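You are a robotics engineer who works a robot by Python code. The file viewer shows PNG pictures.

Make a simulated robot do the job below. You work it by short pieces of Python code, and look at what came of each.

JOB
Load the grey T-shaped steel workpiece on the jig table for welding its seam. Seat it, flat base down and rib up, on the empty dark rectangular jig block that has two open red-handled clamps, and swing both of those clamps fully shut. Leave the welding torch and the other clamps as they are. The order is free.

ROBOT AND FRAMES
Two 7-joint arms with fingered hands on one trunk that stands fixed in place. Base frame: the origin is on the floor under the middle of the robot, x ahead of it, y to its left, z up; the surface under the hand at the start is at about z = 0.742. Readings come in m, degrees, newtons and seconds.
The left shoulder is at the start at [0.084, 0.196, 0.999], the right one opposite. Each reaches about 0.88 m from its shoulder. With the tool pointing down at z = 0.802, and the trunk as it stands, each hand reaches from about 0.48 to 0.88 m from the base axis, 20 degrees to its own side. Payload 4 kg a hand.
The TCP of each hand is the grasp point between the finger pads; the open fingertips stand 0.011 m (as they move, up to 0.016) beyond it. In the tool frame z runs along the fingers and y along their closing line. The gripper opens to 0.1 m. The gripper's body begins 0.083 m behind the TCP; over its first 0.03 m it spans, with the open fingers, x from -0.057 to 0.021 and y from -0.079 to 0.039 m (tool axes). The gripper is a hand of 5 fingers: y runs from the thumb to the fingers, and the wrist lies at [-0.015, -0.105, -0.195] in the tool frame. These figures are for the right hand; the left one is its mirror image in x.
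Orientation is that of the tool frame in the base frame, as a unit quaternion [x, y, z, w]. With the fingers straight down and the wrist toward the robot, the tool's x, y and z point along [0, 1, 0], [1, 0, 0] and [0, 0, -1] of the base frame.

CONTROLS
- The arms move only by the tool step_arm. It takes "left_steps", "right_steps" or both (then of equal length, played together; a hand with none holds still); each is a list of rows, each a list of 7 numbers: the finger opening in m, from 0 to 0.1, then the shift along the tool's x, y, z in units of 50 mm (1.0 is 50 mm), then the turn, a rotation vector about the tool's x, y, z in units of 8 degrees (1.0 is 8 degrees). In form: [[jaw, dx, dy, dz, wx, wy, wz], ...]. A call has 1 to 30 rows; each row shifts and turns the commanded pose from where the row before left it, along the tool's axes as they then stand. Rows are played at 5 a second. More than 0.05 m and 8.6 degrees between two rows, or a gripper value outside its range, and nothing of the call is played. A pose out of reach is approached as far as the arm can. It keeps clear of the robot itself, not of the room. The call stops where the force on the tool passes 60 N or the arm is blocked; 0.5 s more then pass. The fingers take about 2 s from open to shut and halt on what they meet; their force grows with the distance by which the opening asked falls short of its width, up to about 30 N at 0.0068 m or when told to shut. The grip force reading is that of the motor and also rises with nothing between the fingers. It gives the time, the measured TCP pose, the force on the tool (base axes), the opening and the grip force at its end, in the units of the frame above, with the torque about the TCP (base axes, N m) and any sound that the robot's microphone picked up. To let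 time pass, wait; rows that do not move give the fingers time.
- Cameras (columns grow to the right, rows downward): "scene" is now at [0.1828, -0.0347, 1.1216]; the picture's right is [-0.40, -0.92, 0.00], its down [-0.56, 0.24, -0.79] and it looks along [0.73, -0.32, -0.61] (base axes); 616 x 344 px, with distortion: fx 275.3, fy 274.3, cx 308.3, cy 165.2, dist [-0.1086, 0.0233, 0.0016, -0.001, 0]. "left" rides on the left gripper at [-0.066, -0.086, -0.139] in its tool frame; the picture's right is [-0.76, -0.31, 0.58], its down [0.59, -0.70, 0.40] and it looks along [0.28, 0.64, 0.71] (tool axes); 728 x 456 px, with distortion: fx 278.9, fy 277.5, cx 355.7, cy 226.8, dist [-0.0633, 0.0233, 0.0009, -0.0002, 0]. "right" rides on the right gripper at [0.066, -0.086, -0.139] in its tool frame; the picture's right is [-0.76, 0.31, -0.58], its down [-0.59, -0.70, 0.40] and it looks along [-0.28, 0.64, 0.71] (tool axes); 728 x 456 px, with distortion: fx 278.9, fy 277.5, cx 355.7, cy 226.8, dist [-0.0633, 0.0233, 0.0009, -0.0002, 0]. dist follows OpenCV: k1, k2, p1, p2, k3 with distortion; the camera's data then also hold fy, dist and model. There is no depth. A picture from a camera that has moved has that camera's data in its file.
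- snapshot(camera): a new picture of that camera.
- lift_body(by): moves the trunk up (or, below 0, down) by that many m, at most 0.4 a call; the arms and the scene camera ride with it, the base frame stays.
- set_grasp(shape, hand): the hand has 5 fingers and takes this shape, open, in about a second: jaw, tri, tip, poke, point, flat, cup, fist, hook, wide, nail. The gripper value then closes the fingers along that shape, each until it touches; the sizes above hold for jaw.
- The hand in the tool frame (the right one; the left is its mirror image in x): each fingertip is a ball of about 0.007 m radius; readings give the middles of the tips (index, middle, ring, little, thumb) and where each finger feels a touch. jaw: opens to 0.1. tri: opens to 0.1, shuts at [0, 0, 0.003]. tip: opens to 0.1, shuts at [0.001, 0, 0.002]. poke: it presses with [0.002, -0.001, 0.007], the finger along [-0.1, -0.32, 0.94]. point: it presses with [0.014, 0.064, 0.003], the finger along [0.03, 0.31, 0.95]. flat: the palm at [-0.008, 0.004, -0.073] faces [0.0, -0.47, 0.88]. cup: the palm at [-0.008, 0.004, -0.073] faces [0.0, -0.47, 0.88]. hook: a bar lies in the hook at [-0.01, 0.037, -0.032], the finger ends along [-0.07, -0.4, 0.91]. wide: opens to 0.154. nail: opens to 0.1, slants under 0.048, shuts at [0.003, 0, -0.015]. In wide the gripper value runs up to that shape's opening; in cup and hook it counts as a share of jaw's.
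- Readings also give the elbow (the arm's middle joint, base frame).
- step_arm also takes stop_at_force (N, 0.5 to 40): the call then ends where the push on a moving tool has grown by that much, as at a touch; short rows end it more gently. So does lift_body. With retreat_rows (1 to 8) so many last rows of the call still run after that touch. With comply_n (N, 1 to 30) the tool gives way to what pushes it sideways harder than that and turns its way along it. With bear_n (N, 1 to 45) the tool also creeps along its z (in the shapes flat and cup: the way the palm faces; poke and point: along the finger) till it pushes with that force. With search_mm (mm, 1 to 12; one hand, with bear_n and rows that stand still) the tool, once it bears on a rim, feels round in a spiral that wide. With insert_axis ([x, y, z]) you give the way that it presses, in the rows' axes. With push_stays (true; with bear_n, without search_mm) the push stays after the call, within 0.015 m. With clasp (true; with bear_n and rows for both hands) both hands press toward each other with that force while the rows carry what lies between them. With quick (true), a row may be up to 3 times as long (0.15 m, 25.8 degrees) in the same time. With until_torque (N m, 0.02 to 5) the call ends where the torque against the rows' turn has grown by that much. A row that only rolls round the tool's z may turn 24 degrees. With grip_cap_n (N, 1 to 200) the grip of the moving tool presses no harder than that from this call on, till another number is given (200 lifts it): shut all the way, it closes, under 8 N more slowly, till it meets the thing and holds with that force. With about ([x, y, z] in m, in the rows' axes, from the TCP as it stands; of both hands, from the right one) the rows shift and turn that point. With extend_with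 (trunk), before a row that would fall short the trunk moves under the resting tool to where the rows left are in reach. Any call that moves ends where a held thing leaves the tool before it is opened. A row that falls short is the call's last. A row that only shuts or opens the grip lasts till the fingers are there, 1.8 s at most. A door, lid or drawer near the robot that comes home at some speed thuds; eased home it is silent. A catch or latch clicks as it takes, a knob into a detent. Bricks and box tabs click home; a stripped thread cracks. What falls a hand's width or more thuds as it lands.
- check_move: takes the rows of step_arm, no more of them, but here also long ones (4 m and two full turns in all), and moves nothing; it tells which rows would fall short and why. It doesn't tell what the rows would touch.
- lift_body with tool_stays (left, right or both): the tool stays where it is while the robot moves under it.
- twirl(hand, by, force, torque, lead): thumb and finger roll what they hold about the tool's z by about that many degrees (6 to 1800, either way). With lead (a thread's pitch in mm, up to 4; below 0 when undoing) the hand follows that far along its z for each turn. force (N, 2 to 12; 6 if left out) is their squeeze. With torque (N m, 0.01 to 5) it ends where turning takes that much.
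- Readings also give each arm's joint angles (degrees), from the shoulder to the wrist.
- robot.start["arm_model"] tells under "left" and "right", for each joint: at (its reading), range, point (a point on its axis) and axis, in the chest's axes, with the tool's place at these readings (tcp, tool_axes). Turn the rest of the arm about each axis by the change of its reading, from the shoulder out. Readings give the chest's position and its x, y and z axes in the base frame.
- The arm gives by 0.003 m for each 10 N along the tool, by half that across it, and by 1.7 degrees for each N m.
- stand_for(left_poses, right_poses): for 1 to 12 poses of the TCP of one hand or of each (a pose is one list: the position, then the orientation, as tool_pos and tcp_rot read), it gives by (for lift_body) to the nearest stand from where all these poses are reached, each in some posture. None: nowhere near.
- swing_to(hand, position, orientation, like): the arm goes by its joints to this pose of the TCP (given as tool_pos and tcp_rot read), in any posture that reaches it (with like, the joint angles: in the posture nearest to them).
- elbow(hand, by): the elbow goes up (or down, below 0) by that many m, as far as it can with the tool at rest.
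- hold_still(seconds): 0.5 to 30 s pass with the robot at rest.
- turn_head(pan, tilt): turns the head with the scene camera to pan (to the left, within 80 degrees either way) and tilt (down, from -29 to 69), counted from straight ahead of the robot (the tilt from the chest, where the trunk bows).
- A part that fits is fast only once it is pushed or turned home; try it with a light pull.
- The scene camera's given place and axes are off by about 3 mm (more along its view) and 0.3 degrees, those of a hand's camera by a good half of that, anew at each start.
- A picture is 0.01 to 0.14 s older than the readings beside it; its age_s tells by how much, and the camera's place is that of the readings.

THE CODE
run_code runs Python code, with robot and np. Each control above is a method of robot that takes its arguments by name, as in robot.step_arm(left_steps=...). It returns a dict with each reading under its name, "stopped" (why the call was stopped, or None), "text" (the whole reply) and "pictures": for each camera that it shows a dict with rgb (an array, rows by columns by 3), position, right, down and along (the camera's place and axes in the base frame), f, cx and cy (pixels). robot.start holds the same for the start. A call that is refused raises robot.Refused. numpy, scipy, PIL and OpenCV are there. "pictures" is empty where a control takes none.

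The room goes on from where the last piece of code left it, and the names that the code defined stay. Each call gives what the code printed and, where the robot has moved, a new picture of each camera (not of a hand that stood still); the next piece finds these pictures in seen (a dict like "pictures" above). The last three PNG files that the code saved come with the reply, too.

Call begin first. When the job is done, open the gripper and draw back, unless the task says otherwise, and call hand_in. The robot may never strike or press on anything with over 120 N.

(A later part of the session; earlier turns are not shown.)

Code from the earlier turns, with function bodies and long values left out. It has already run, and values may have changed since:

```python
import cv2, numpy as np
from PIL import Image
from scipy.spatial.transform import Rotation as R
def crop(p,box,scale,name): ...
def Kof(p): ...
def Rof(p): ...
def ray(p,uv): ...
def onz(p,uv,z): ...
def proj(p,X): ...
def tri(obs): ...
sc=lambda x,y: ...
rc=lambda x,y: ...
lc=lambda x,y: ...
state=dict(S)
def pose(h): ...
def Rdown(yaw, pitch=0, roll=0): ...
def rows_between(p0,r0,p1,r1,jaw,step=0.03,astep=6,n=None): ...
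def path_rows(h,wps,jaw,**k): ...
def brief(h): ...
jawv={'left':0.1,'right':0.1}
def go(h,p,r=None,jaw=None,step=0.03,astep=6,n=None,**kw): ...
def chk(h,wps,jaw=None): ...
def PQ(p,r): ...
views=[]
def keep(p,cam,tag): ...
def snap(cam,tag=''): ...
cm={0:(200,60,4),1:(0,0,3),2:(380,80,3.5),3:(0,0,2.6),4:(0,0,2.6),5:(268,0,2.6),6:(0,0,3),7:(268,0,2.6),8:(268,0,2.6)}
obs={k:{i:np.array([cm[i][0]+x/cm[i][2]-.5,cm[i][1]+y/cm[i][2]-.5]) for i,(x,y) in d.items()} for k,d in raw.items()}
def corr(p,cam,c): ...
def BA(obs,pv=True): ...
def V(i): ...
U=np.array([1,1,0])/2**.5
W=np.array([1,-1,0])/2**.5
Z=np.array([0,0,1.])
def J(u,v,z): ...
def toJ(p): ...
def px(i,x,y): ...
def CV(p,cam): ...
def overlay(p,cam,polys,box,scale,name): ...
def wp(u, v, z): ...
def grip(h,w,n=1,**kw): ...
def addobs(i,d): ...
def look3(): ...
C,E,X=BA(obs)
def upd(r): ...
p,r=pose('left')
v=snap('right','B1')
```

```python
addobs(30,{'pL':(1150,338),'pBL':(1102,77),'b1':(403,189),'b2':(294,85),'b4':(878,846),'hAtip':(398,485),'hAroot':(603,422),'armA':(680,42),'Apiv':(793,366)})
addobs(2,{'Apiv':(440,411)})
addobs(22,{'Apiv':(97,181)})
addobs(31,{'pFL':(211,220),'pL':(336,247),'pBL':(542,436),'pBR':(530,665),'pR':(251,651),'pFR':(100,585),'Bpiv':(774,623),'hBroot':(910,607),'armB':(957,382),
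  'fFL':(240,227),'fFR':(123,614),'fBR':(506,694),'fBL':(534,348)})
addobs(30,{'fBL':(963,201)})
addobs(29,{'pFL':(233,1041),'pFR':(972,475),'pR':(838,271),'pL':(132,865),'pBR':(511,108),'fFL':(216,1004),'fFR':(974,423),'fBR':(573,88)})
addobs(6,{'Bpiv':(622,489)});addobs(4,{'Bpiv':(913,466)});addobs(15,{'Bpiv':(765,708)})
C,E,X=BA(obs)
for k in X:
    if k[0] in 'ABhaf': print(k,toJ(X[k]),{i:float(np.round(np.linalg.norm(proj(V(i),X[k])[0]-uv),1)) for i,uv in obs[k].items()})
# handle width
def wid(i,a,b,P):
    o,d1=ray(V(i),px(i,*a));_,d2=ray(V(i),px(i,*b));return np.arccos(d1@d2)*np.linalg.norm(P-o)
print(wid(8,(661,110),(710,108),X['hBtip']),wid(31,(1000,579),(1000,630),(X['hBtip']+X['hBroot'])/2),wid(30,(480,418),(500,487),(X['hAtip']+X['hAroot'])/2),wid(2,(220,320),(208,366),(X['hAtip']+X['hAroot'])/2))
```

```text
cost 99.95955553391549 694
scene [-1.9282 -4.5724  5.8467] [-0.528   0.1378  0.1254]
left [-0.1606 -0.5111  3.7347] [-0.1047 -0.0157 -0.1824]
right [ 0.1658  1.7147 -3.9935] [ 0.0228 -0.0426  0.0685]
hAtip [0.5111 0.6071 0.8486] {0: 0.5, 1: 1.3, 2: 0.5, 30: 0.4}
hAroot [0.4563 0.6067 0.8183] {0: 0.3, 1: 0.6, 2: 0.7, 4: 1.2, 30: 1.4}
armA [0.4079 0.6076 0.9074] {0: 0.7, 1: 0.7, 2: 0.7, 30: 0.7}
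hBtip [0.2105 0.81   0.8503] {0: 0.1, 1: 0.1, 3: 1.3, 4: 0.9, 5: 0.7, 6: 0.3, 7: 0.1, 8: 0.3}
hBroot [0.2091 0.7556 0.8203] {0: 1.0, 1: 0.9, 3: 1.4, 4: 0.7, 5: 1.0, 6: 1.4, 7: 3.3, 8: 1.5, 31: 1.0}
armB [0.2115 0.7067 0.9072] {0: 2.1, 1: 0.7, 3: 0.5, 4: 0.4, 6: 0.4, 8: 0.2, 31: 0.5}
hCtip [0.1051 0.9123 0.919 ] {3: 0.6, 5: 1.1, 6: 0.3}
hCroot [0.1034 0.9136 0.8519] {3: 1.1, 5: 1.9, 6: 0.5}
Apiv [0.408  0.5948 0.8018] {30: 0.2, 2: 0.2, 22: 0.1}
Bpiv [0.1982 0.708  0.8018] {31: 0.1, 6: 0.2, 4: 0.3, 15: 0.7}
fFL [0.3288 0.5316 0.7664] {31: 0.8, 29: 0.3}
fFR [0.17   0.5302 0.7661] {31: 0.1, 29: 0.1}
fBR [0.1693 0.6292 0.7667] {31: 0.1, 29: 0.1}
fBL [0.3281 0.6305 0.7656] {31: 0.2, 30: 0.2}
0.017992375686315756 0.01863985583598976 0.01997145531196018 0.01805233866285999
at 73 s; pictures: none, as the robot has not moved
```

```python
PA=J(0.408,0.607,0.7916);PB=J(0.2108,0.708,0.7916)
def hpose(which,th,lean,rad=0.102,pitch=0):
    # th: handle elevation; lean>0: hand's top leans outward (the way the open handle points)
    out=U if which=='A' else W
    P=PA if which=='A' else PB
    p=P+rad*(np.cos(np.radians(th))*out+np.sin(np.radians(th))*Z)
    ax=np.cross(Z,out)
    r=R.from_rotvec(ax*np.radians(lean))*Rdown(-45 if which=='A' else 45,pitch)
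    return p,r
for l0 in(0,15,25):
    p,r=hpose('A',29,l0)
    print('A',l0,toJ(p),toJ(r.apply([0,0,1])))
    chk('left',[(p-r.apply([0,0,.08]),r),(p,r),hpose('A',60,l0-31),hpose('A',92,l0-60)])
for l0 in(0,15,25):
    p,r=hpose('B',29,l0)
    print('B',l0,toJ(p),toJ(r.apply([0,0,1])))
    chk('right',[(p-r.apply([0,0,.08]),r),(p,r),hpose('B',60,l0-31),hpose('B',92,l0-60)])
```

```text
A 0 [0.4972 0.607  0.8411] [ 0.  0. -1.]
13 left hand would fall short: row 3 (row 3: the arm is stretched; short by 0.02 m and 0.0 degrees; another posture of the arm reaches the last pose; with extend_with the robot looks for a place from which the rows are in reach)
left fingertips at the last pose, as now bent (base frame): [[0.734, -0.162, 0.886], [0.741, -0.156, 0.901], [0.744, -0.152, 0.918], [0.743, -0.156, 0.936], [0.697, -0.121, 0.892]]
A 15 [0.4972 0.607  0.8411] [-0.2588  0.     -0.9659]
12 left hand would fall short: row 1, 2 (row 1: the arm is stretched; short by 0.006 m and 1.0 degrees; another posture of the arm reaches the last pose; with extend_with the robot looks for a place from which the rows are in reach)
left fingertips at the last pose, as now bent (base frame): [[0.733, -0.163, 0.886], [0.742, -0.155, 0.898], [0.748, -0.148, 0.913], [0.751, -0.149, 0.931], [0.697, -0.121, 0.891]]
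A 25 [0.4972 0.607  0.8411] [-0.4226 -0.     -0.9063]
14 left hand would fall short: row 2, 3, 4 (row 2: the arm is stretched; short by 0.016 m and 4.0 degrees; another posture of the arm reaches the last pose; with extend_with the robot looks for a place from which the rows are in reach)
left fingertips at the last pose, as now bent (base frame): [[0.732, -0.164, 0.887], [0.742, -0.154, 0.896], [0.75, -0.146, 0.909], [0.755, -0.144, 0.927], [0.696, -0.122, 0.891]]
B 0 [0.2108 0.7972 0.8411] [ 0.  0. -1.]
15 every row is in reach
right fingertips at the last pose, as now bent (base frame): [[0.684, -0.308, 0.889], [0.694, -0.315, 0.901], [0.698, -0.319, 0.918], [0.687, -0.314, 0.942], [0.608, -0.392, 0.892]]
B 15 [0.2108 0.7972 0.8411] [ 0.     -0.2588 -0.9659]
15 right hand would fall short: row 5 (row 5: the arm is stretched; short by 0.04 m and 6.0 degrees; another posture of the arm reaches the last pose; with extend_with the robot looks for a place from which the rows are in reach)
right fingertips at the last pose, as now bent (base frame): [[0.683, -0.307, 0.89], [0.695, -0.316, 0.899], [0.702, -0.323, 0.914], [0.696, -0.323, 0.939], [0.608, -0.392, 0.892]]
B 25 [0.2108 0.7972 0.8411] [-0.     -0.4226 -0.9063]
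15 right hand would fall short: row 4, 5 (row 4: the arm is stretched; short by 0.02 m and 3.0 degrees; another posture of the arm reaches the last pose; with extend_with the robot looks for a place from which the rows are in reach)
right fingertips at the last pose, as now bent (base frame): [[0.683, -0.307, 0.89], [0.696, -0.317, 0.897], [0.704, -0.325, 0.91], [0.701, -0.328, 0.936], [0.608, -0.391, 0.891]]
at 73 s; pictures: scene
```

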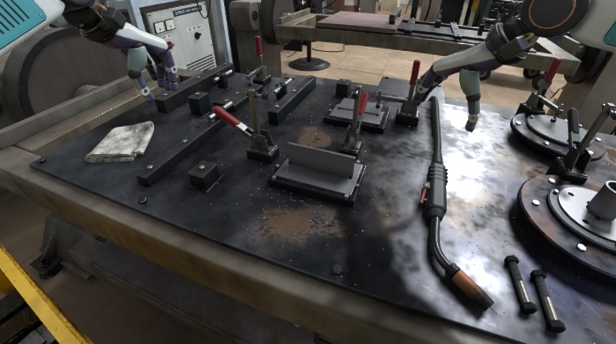

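```python
pa=[hpose('A',29,5),hpose('A',60,-20),hpose('A',92,-45)];pa=[(pa[0][0]+0.07*Z,pa[0][1])]+pa
pb=[hpose('B',29,5),hpose('B',60,-20),hpose('B',92,-45)];pb=[(pb[0][0]+0.07*Z,pb[0][1])]+pb
print(robot.stand_for(left_poses=[PQ(*a) for a in pa],right_poses=[PQ(*a) for a in pb])['text'])
for pt in(0,8,15):
    p,r=hpose('A',29,5,pitch=pt)
    chk('left',[(p+0.07*Z,r),(p,r),hpose('A',60,-20,pitch=pt),hpose('A',92,-45,pitch=pt)])
```

```text
by: None
13 left hand would fall short: row 3 (row 3: the arm is stretched; short by 0.028 m and 1.0 degrees; another posture of the arm reaches the last pose; with extend_with the robot looks for a place from which the rows are in reach)
left fingertips at the last pose, as now bent (base frame): [[0.733, -0.163, 0.886], [0.741, -0.155, 0.898], [0.748, -0.148, 0.913], [0.751, -0.148, 0.932], [0.697, -0.121, 0.891]]
13 every row is in reach
left fingertips at the last pose, as now bent (base frame): [[0.731, -0.165, 0.889], [0.74, -0.157, 0.901], [0.746, -0.15, 0.916], [0.747, -0.149, 0.934], [0.699, -0.12, 0.889]]
13 every row is in reach
left fingertips at the last pose, as now bent (base frame): [[0.73, -0.167, 0.891], [0.738, -0.158, 0.903], [0.744, -0.151, 0.918], [0.744, -0.149, 0.936], [0.702, -0.119, 0.886]]
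at 73 s; pictures: scene
```

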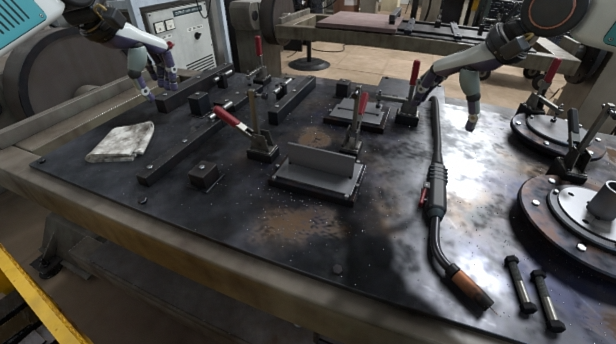

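```python
p,r=hpose('A',29,5,pitch=12)
go('left',p+0.07*Z,r,jaw=0.055,step=0.02,astep=4)
go('left',p,r,step=0.008,stop_at_force=4)
print(toJ(pose('left')[0]),toJ(p),state.get('left_touch'),state['left_fingertips'])
v=snap('left','A2'); crop(v,(250,100,590,400),3.5,'a.png')
v=snap('scene','A2'); crop(v,(170,50,330,190),7,'b.png')
```

```text
left t 74.5 pos [ 0.7822 -0.0778  0.9084] z [ 0.0826 -0.2024 -0.9758] y [ 0.7042 -0.681   0.2009] F [-0.2, 0.6, 0.3] T [0.02, 0.01, 0.02] w 0.0552 gf 0.0 stop None
   joints [104.2, 4.7, -71.6, 40.7, 90.0, -55.9, -10.7] elbow [0.4295, 0.1953, 1.0128]
left t 77.7 pos [ 0.7803 -0.0771  0.8428] z [ 0.0894 -0.2082 -0.974 ] y [ 0.7036 -0.6789  0.2097] F [-0.4, -0.6, 0.4] T [0.02, 0.03, -0.01] w 0.0552 gf 0.1 stop None
   joints [97.5, 7.0, -73.3, 45.3, 87.6, -49.8, -10.1] elbow [0.4301, 0.2088, 0.9751]
[0.4972 0.6063 0.8428] [0.4972 0.607  0.8411] None [[-0.0068, 0.034, 0.0041], [0.0111, 0.0353, 0.0047], [0.0279, 0.0353, 0.0004], [0.0421, 0.0356, -0.0135], [0.0001, -0.0351, 0.0027]]
view 32 left A2 [ 0.6616 -0.0373  0.9655]
view 33 scene A2 [ 0.1837 -0.0349  1.1192]
at 78 s; pictures: scene, left, a.png, b.png
```

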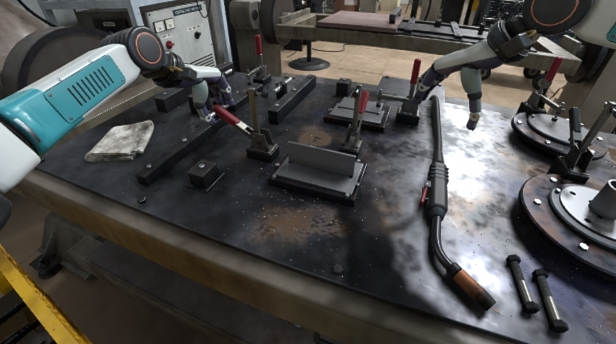

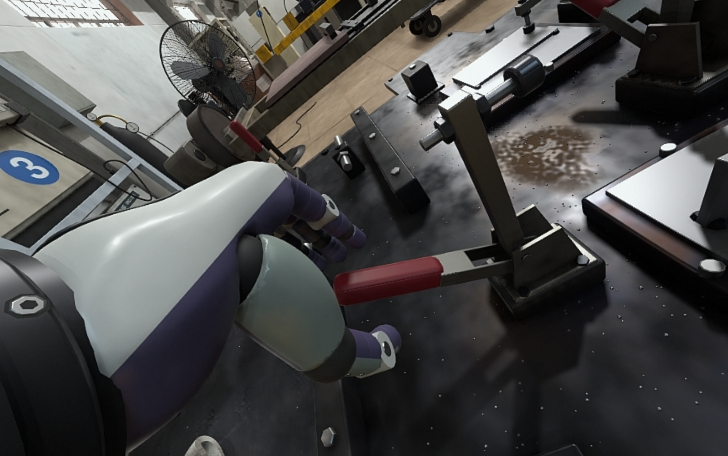

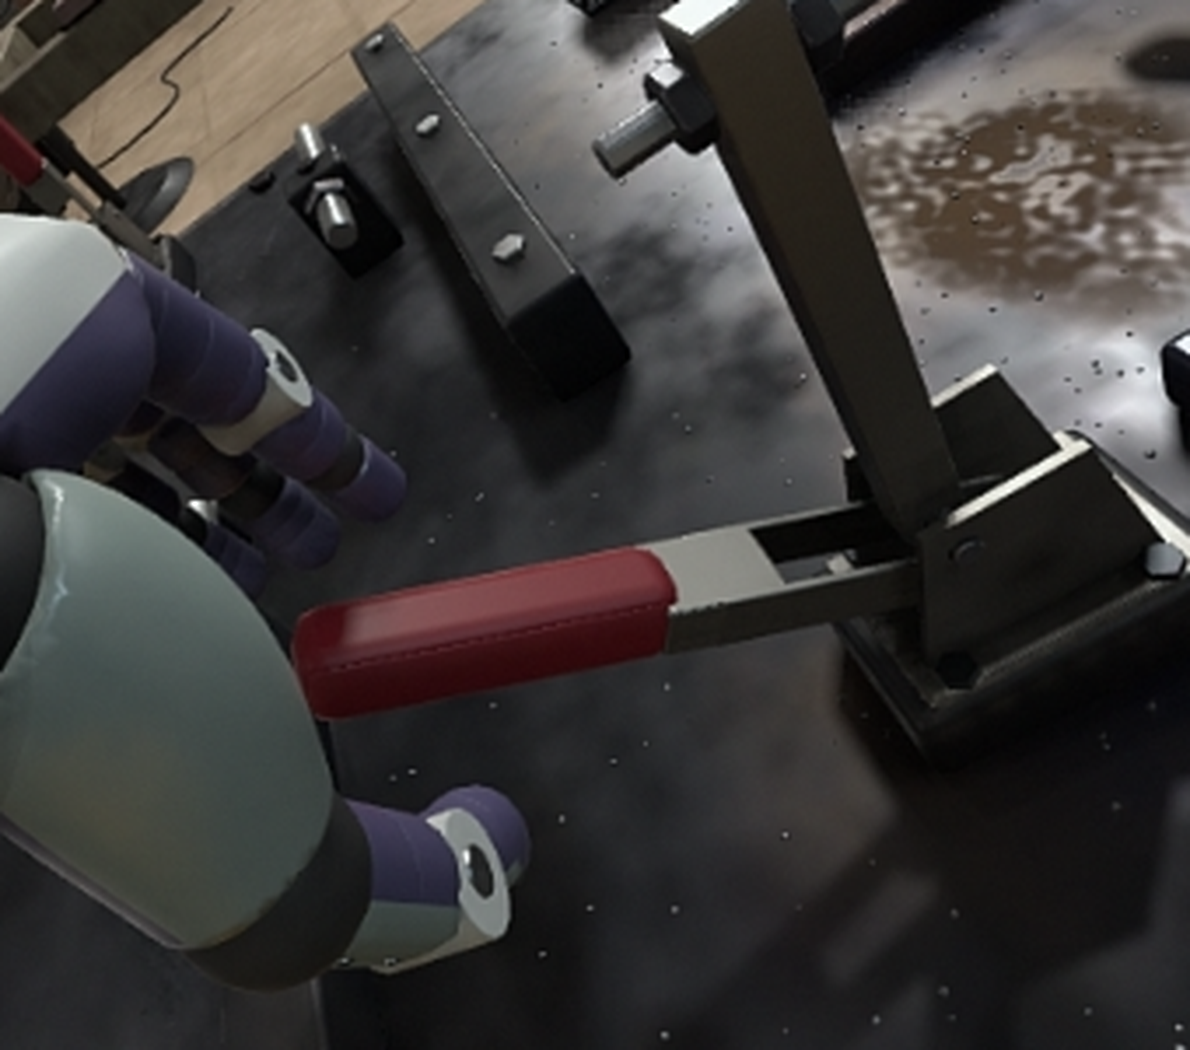

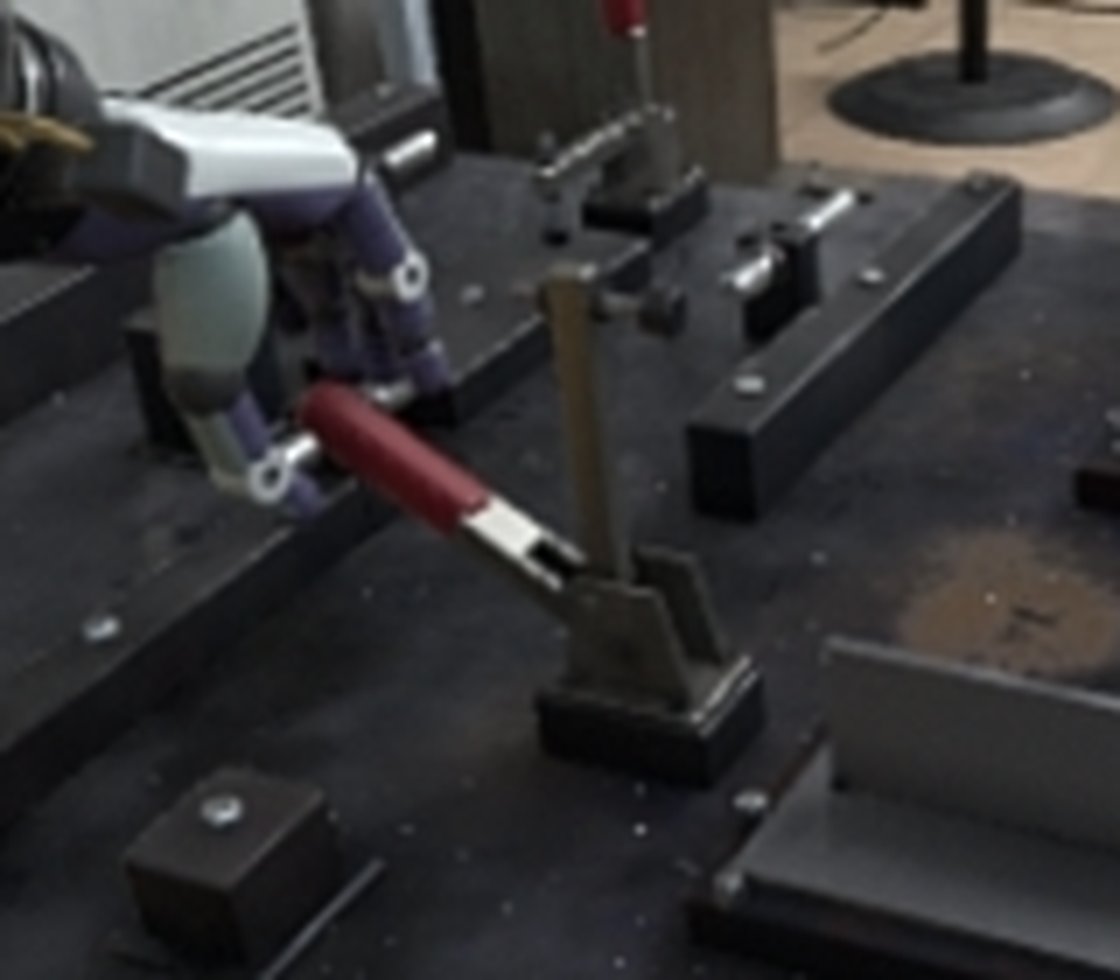

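```python
def onv(p,uv,v0,n=W):
    o,d=ray(p,uv);return o+d*(v0-o@n)/(d@n)
cm[32]=(250,100,3.5);cm[33]=(170,50,7)
print('scene mark',toJ(onv(V(33),px(33,630,655),0.595)),'arm pin',toJ(onv(V(33),px(33,588,600),0.595)),toJ(onv(V(32),px(32,966,551),0.595)))
# handle side edges in view 32 (near side plate)
for a in[(668,612),(915,562),(668,652),(915,607)]: print(toJ(onv(V(32),px(32,*a),0.5995)))
for a in[(330,718),(660,655),(310,672),(670,605)]: print('grip',toJ(onv(V(32),px(32,*a),0.598)))
def enh(p,box,scale,name,g=0.5):
    im=(255*(p['rgb']/255.)**g).astype(np.uint8)
    Image.fromarray(im).crop(box).resize((int((box[2]-box[0])*scale),int((box[3]-box[1])*scale)),Image.LANCZOS).save(name)
enh(views[32],(440,180,620,330),6,'a.png')
enh(views[32],(560,0,728,130),6,'b.png')
enh(views[8],(590,0,728,70),6,'c.png')
```

```text
scene mark [0.3946 0.595  0.7856] arm pin [0.4075 0.595  0.8032] [0.408  0.595  0.8002]
[0.4556 0.5995 0.8213]
[0.4153 0.5995 0.7977]
[0.46   0.5995 0.8109]
[0.4184 0.5995 0.7843]
grip [0.5116 0.598  0.844 ]
grip [0.4612 0.598  0.8135]
grip [0.5066 0.598  0.8562]
grip [0.4544 0.598  0.8248]
at 78 s; pictures: a.png, b.png, c.png
```

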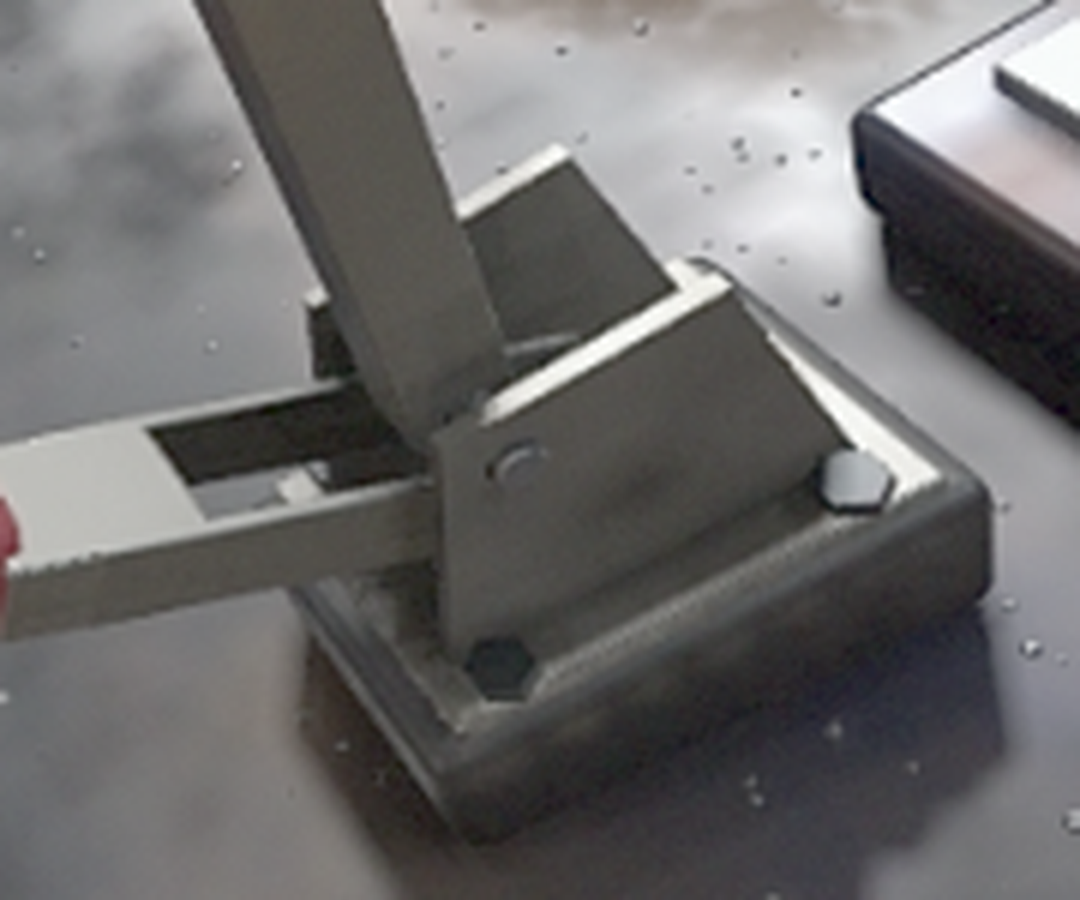

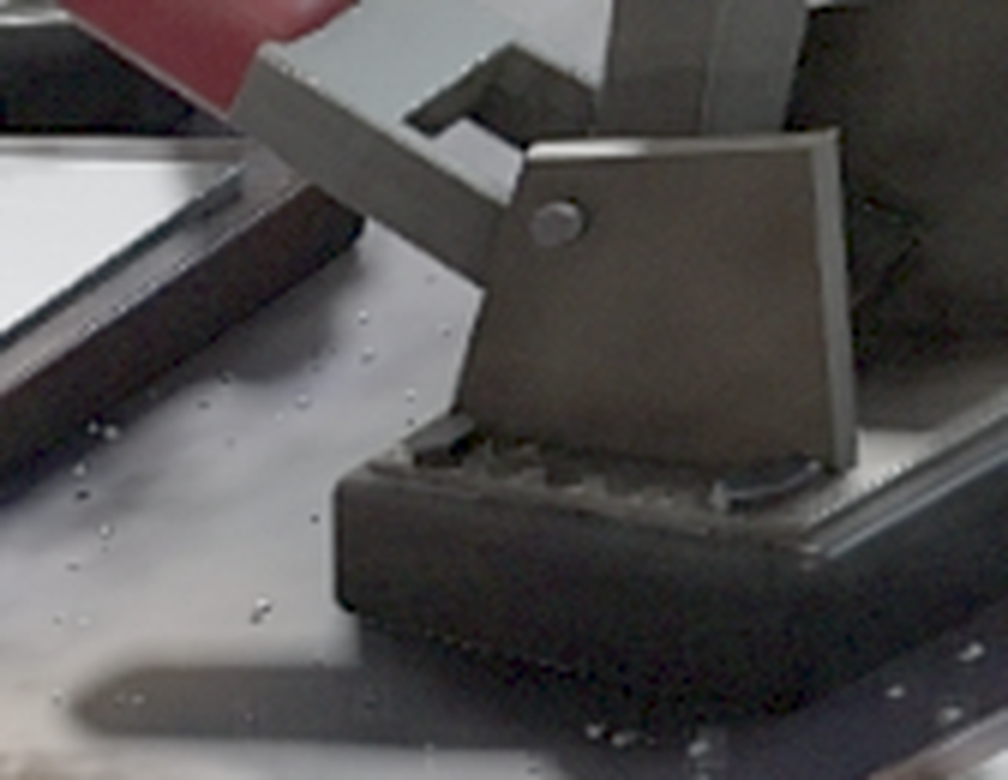

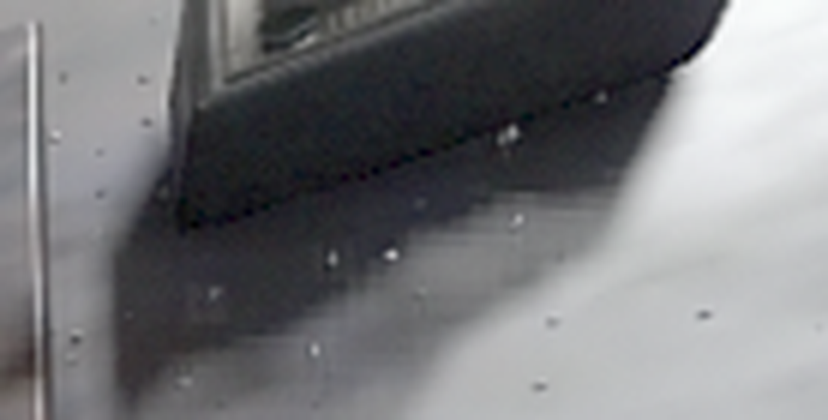

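```python
PA=J(0.391,0.607,0.778);PB=J(0.2108,0.691,0.778)
p,r=hpose('A',31,5,rad=0.123,pitch=12)
go('left',p,r,n=2)
grip('left',0.03)
grip('left',0.0,n=3)
print(toJ(pose('left')[0]),state.get('left_touch'),state['left_fingertips'])
def arc(h,which,th0,th1,l0,l1,rad,pitch,dth=2.5,**kw):
    n=int(np.ceil(abs(th1-th0)/dth))
    wps=[hpose(which,th0+(th1-th0)*i/n,l0+(l1-l0)*i/n,rad=rad,pitch=pitch) for i in range(0,n+1)]
    rows=[]
    for (pa_,ra_),(pb_,rb_) in zip(wps[:-1],wps[1:]): rows+=rows_between(pa_,ra_,pb_,rb_,jawv[h],n=1)
    res=upd(robot.step_arm(**{h+'_steps':rows},**kw));brief(h)
    P=PA if which=='A' else PB;out=U if which=='A' else W
    d=pose(h)[0]-P;a=np.arctan2(d[2],d@out);F=np.array(state[h+'_wrist_force'])
    er=np.cos(a)*out+np.sin(a)*Z;et=-np.sin(a)*out+np.cos(a)*Z
    print('angle %.1f rad %.4f Frad %.1f Ftan %.1f'%(np.degrees(a),np.hypot(d[2],d@out),F@er,F@et),toJ(pose(h)[0]),'touch',state.get(h+'_touch'))
    for l in res['text'].split('\n'):
        if 'sound' in l or 'heard' in l: print(l)
    return res
res=arc('left','A',31,46,5,-8,0.123,12,stop_at_force=15)
v=snap('scene','A3'); crop(v,(170,50,330,190),7,'b.png')
```

```text
left t 78.4 pos [ 0.7814 -0.0786  0.8418] z [ 0.0868 -0.2072 -0.9744] y [ 0.704  -0.6793  0.2072] F [0.2, 0.1, -0.7] T [0.04, -0.01, 0.02] w 0.0552 gf 0.1 stop None
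   joints [97.5, 6.7, -73.3, 44.9, 87.6, -49.8, -10.2] elbow [0.4309, 0.2058, 0.9787]
left t 79.6 pos [ 0.7815 -0.0784  0.8418] z [ 0.0868 -0.2072 -0.9744] y [ 0.704  -0.6793  0.2072] F [-0.6, -0.7, -0.7] T [0.0, 0.02, 0.02] w 0.0283 gf 0.1 stop None
   joints [97.5, 6.7, -73.3, 44.9, 87.6, -49.8, -10.2] elbow [0.4309, 0.2058, 0.9787]
left t 81.3 pos [ 0.7796 -0.0782  0.8411] z [ 0.0825 -0.213  -0.9736] y [ 0.7025 -0.6804  0.2084] F [-0.9, 0.5, 0.3] T [0.11, 0.04, -0.15] w 0.0115 gf 29.7 stop None
   joints [97.4, 6.8, -73.0, 44.9, 87.9, -50.0, -10.5] elbow [0.4276, 0.2073, 0.9765]
[0.496  0.6066 0.8411] [[-0.0006, 0.0099, -0.0007], [0.0116, 0.0103, 0.0032], [0.0225, 0.0072, 0.0002], None, [0.0015, -0.0091, 0.0032]] [[-0.0011, 0.0146, 0.0025], [0.0126, 0.014, 0.0043], [0.0282, 0.0073, -0.0006], [0.0429, 0.0105, -0.0109], [-0.0008, -0.013, 0.0023]]
left t 83.2 pos [ 0.7645 -0.0941  0.867 ] z [ 0.2386 -0.0553 -0.9695] y [ 0.6715 -0.7119  0.2058] F [-2.3, -1.1, -3.7] T [0.16, 0.08, -0.11] w 0.0114 gf 29.7 stop None
   joints [103.2, 9.2, -82.6, 58.7, 75.5, -48.2, 4.5] elbow [0.43, 0.2217, 1.0013]
angle 47.0 rad 0.1217 Frad -4.3 Ftan -0.8 [0.474  0.6071 0.867 ] touch [[-0.0033, 0.0107, 0.0005], [0.0127, 0.0105, 0.0037], [0.0227, 0.0055, -0.001], None, [-0.0003, -0.0086, 0.0027]]
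view 34 scene A3 [ 0.1844 -0.035   1.1174]
at 83 s; pictures: scene, left, b.png
```

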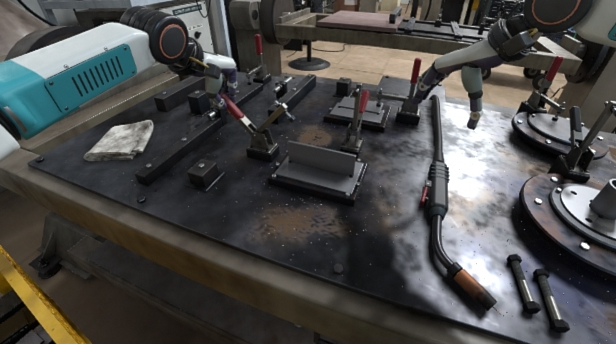

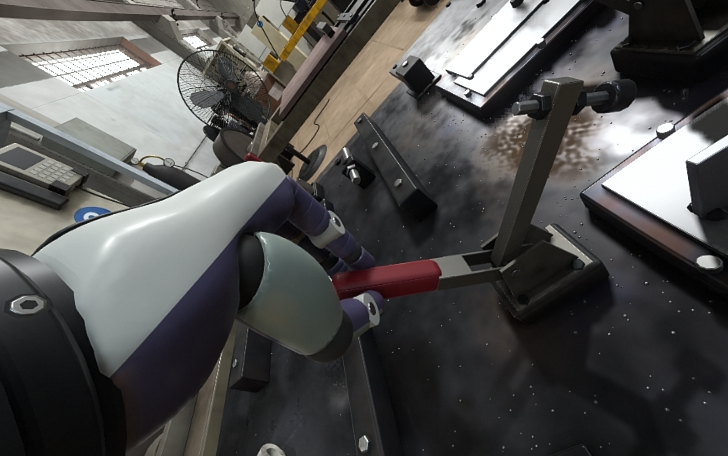

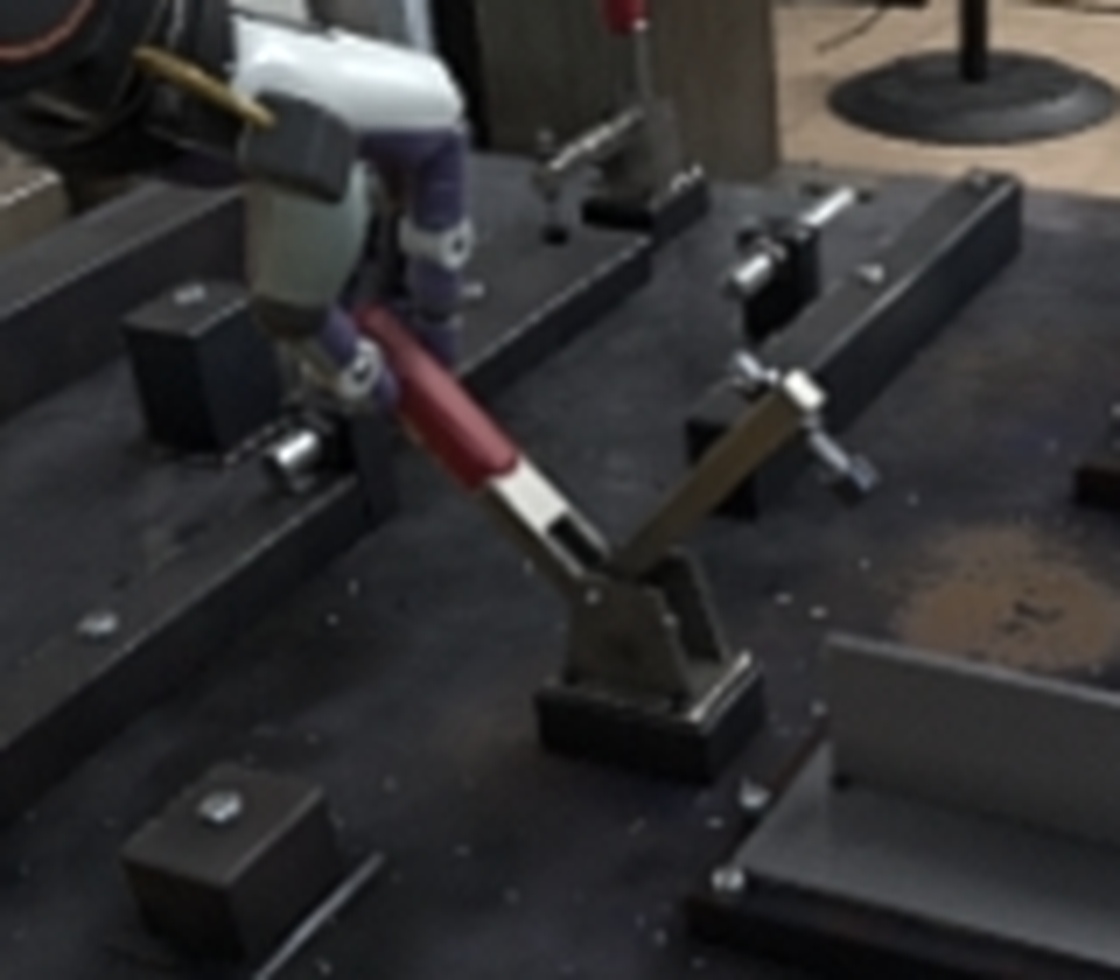

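```python
def nudge(h,d,**kw):
    p,r=pose(h);return go(h,p+d,r,n=1,**kw)
nudge('left',-0.001*(np.cos(.82)*U+np.sin(.82)*Z))
res=arc('left','A',46,66,-8,-25,0.122,12,stop_at_force=15)
v=snap('scene','A4'); crop(v,(190,50,350,190),7,'b.png')
```

```text
left t 83.8 pos [ 0.7672 -0.0925  0.868 ] z [ 0.2415 -0.0555 -0.9688] y [ 0.6759 -0.7068  0.209 ] F [3.1, -1.4, 0.3] T [0.02, 0.05, 0.3] w 0.0033 gf 30.0 stop None
   joints [103.3, 9.2, -82.6, 58.4, 75.3, -48.1, 4.7] elbow [0.4268, 0.2196, 1.0043]
left t 85.8 pos [ 0.74  -0.117  0.89 ] z [ 0.4395  0.1402 -0.8872] y [ 0.6318 -0.7503  0.1945] F [-0.6, 1.4, -3.3] T [0.11, 0.0, -0.02] w 0.0113 gf 29.4 stop None
   joints [108.4, 7.8, -89.6, 71.0, 56.2, -53.1, 19.5] elbow [0.4295, 0.2146, 1.0305]
angle 66.1 rad 0.1225 Frad -2.8 Ftan -1.9 [0.4405 0.606  0.89  ] touch [[-0.0079, 0.0097, 0.002], [0.0113, 0.01, 0.003], [0.0219, 0.0043, -0.0022], None, [0.0, -0.0096, 0.0027]]
view 35 scene A4 [ 0.1845 -0.035   1.1174]
at 86 s; pictures: scene, left, b.png
```

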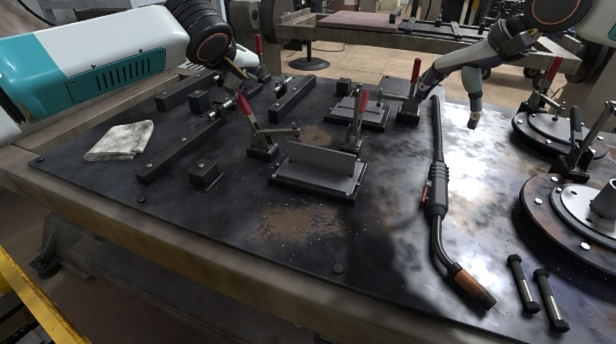

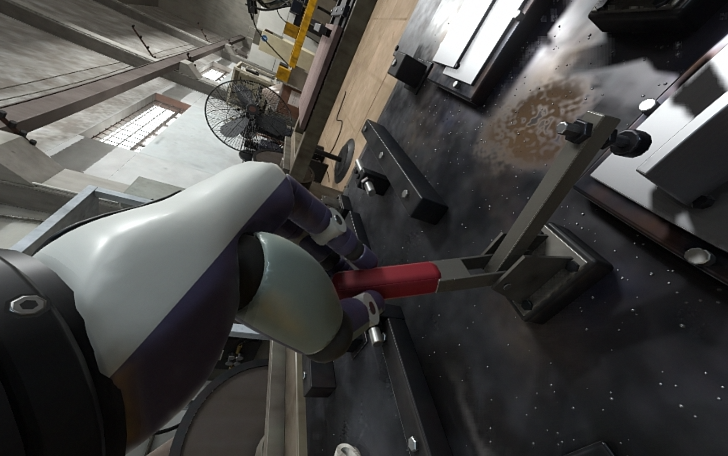

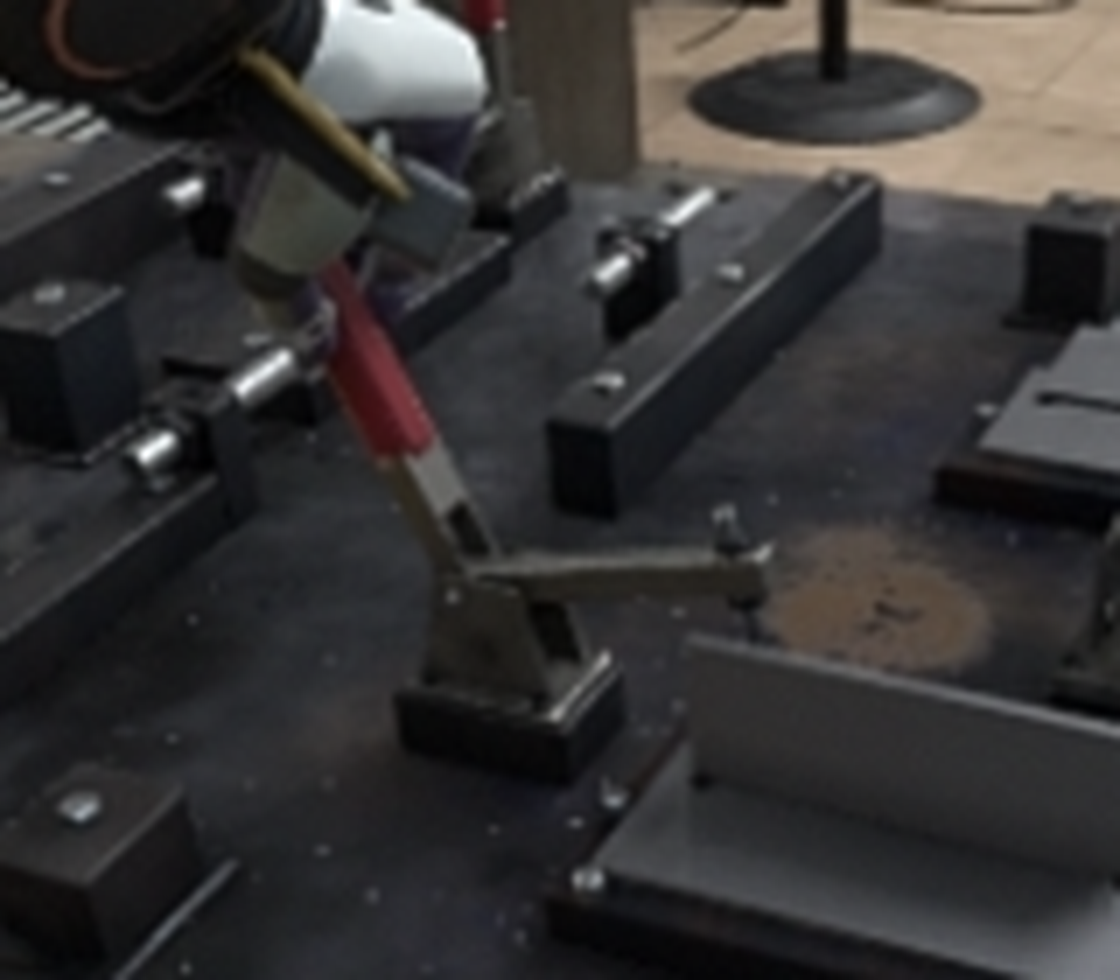

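```python
res=arc('left','A',66,84,-25,-38,0.122,12,dth=2,stop_at_force=15)
v=snap('scene','A5'); crop(v,(190,50,350,190),7,'b.png')
v=snap('right','A5'); crop(v,(100,0,360,230),4.5,'a.png')
```

```text
left t 88.0 pos [ 0.7155 -0.1443  0.8985] z [ 0.5708  0.2756 -0.7735] y [ 0.599  -0.7841  0.1626] F [-0.5, 2.1, -2.6] T [0.2, 0.02, 0.0] w 0.0107 gf 29.6 stop None
   joints [111.6, 3.5, -94.8, 76.7, 45.1, -59.9, 26.5] elbow [0.4237, 0.1849, 1.0472]
angle 83.9 rad 0.1212 Frad -2.5 Ftan -1.4 [0.4039 0.608  0.8985] touch [[-0.0033, 0.0099, -0.0003], [0.0113, 0.0096, 0.003], [0.0223, 0.0037, -0.0039], None, [0.0002, -0.009, 0.0025]]
view 36 scene A5 [ 0.1839 -0.0347  1.1192]
view 37 right A5 [ 0.3998 -0.3967  1.037 ]
at 88 s; pictures: scene, left, b.png, a.png
```

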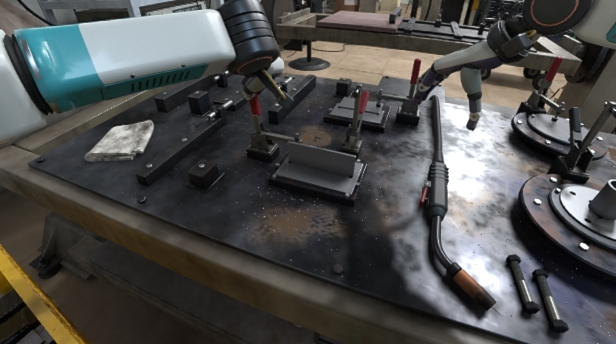

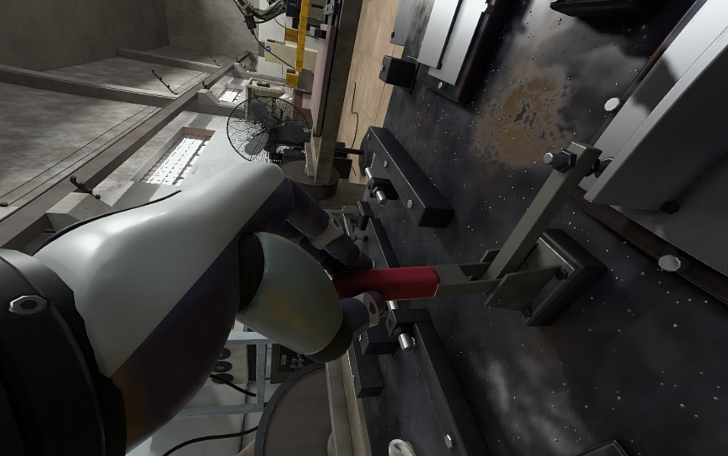

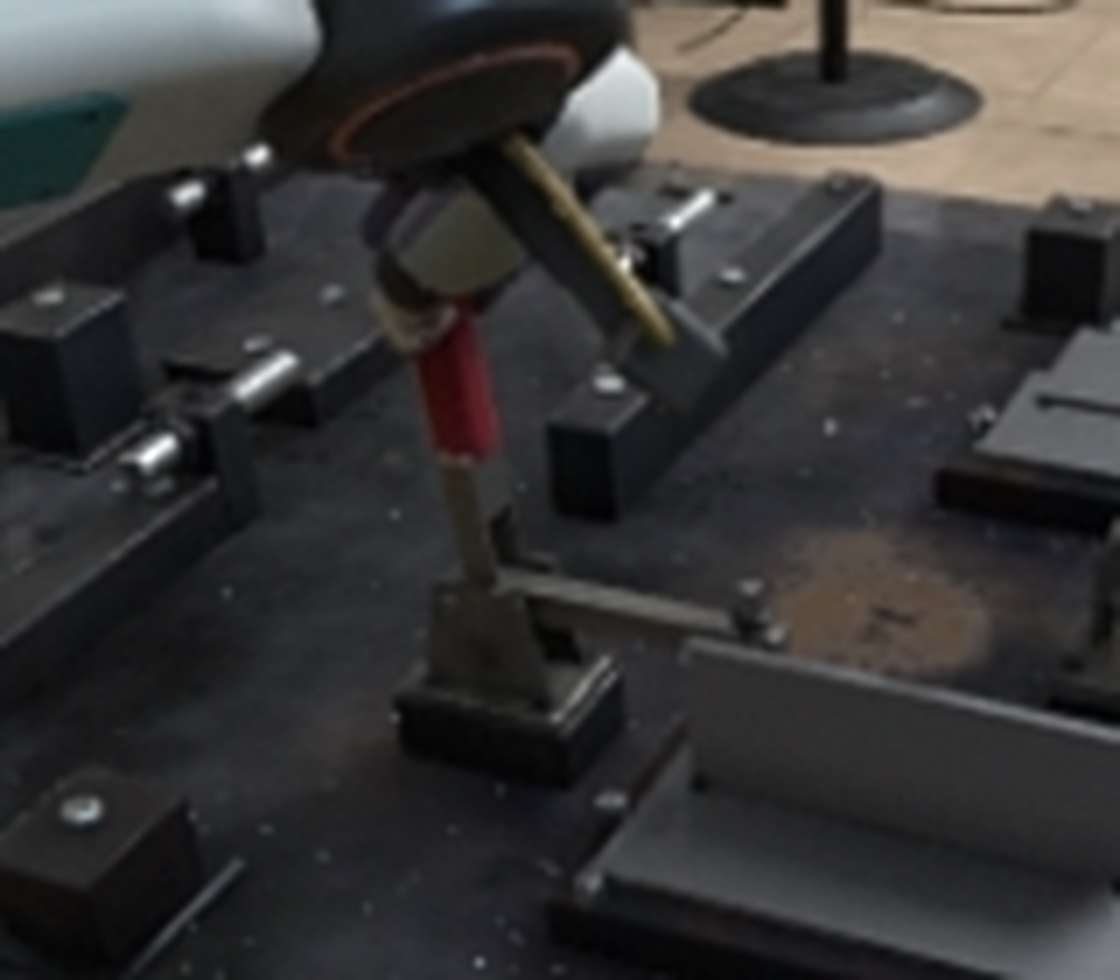

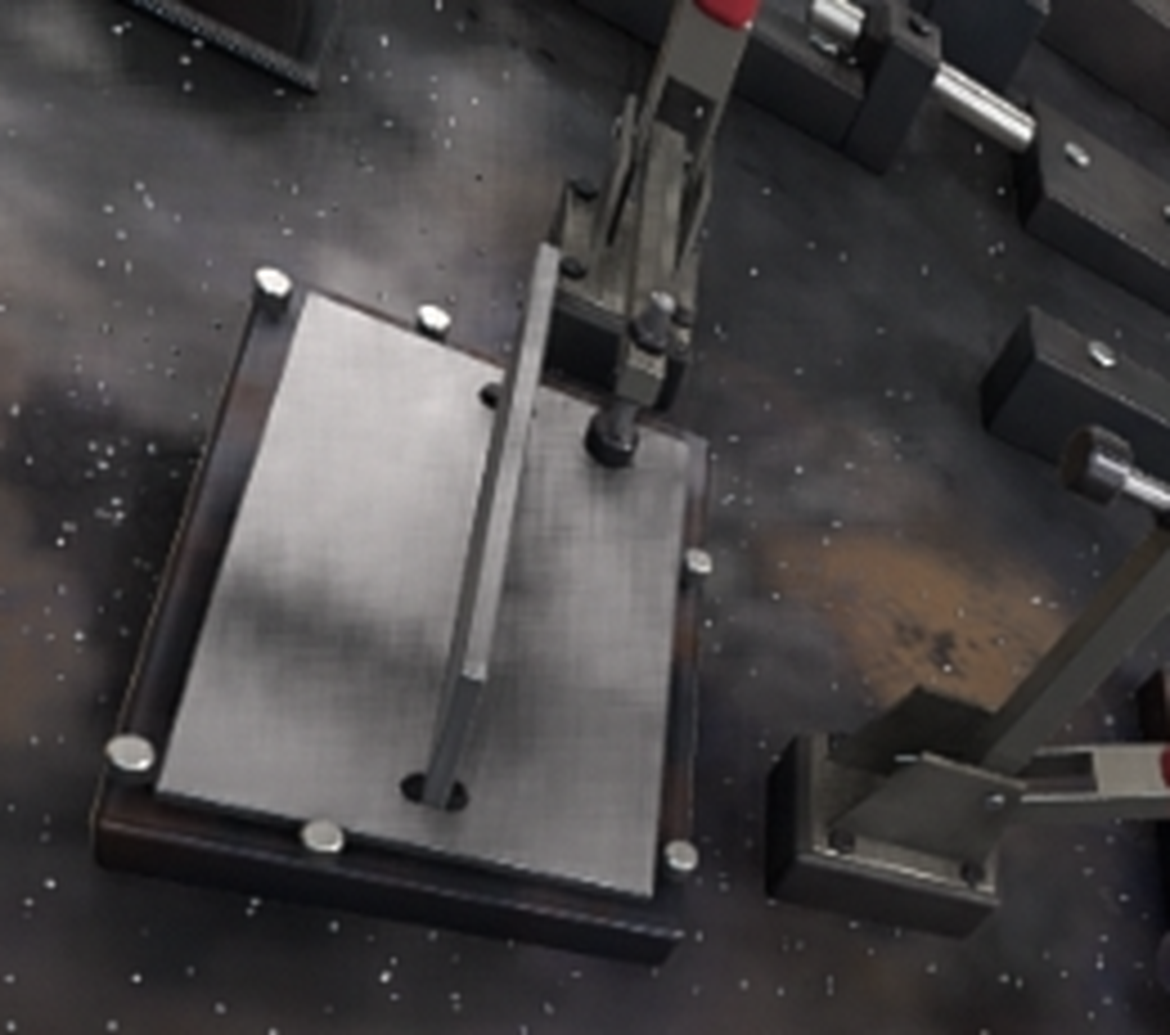

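```python
res=arc('left','A',84,92,-38,-43,0.122,12,dth=1,stop_at_force=20)
print(res['text'][:600])
v=snap('scene','A6'); crop(v,(190,50,350,190),7,'b.png')
v=snap('right','A6'); crop(v,(100,0,360,230),4.5,'a.png')
```

```text
left t 90.1 pos [ 0.7024 -0.1554  0.8983] z [ 0.6159  0.3197 -0.72  ] y [ 0.5897 -0.7931  0.1524] F [5.1, 1.8, -5.3] T [0.2, 0.0, -0.01] w 0.0106 gf 29.9 stop None
   joints [112.2, 1.5, -96.4, 78.8, 41.1, -63.5, 28.7] elbow [0.4223, 0.1761, 1.0487]
angle 92.0 rad 0.1204 Frad -5.5 Ftan -4.7 [0.3868 0.6066 0.8983] touch [[-0.0027, 0.0118, -0.0004], [0.0107, 0.0092, 0.0036], [0.0224, 0.0046, -0.0034], None, [-0.0002, -0.0077, 0.0031]]
time_s: 90.1
left_tool_pos: [0.7024, -0.1554, 0.8983]
left_tcp_rot: [0.871, 0.318, 0.371, -0.048]
left_wrist_force: [5.1, 1.8, -5.3]
left_wrist_torque: [0.2, 0.0, -0.01]
left_grip_width: 0.0106
left_grasp_force: 29.9
left_shape: jaw
left_fingertips: [[-0.0032, 0.0143, 0.0026], [0.0105, 0.0148, 0.0037], [0.0268, 0.0041, -0.0012], [0.0429, 0.0105, -0.0109], [-0.0002, -0.0139, 0.0021]]
left_touch: [[-0.0027, 0.0118, -0.0004], [0.0107, 0.0092, 0.0036], [0.0224, 0.0046, -0.0034], -, [-0.0002, -0.0077, 0.0031]]
left_joint angles: [112.2, 1.5, -96.4, 78.8, 41.1, -63.5, 28.7]
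left_elbow: [0.4223, 0.17
view 38 scene A6 [ 0.1848 -0.0347  1.119 ]
view 39 right A6 [ 0.4016 -0.3962  1.0373]
at 90 s; pictures: scene, left, b.png, a.png
```

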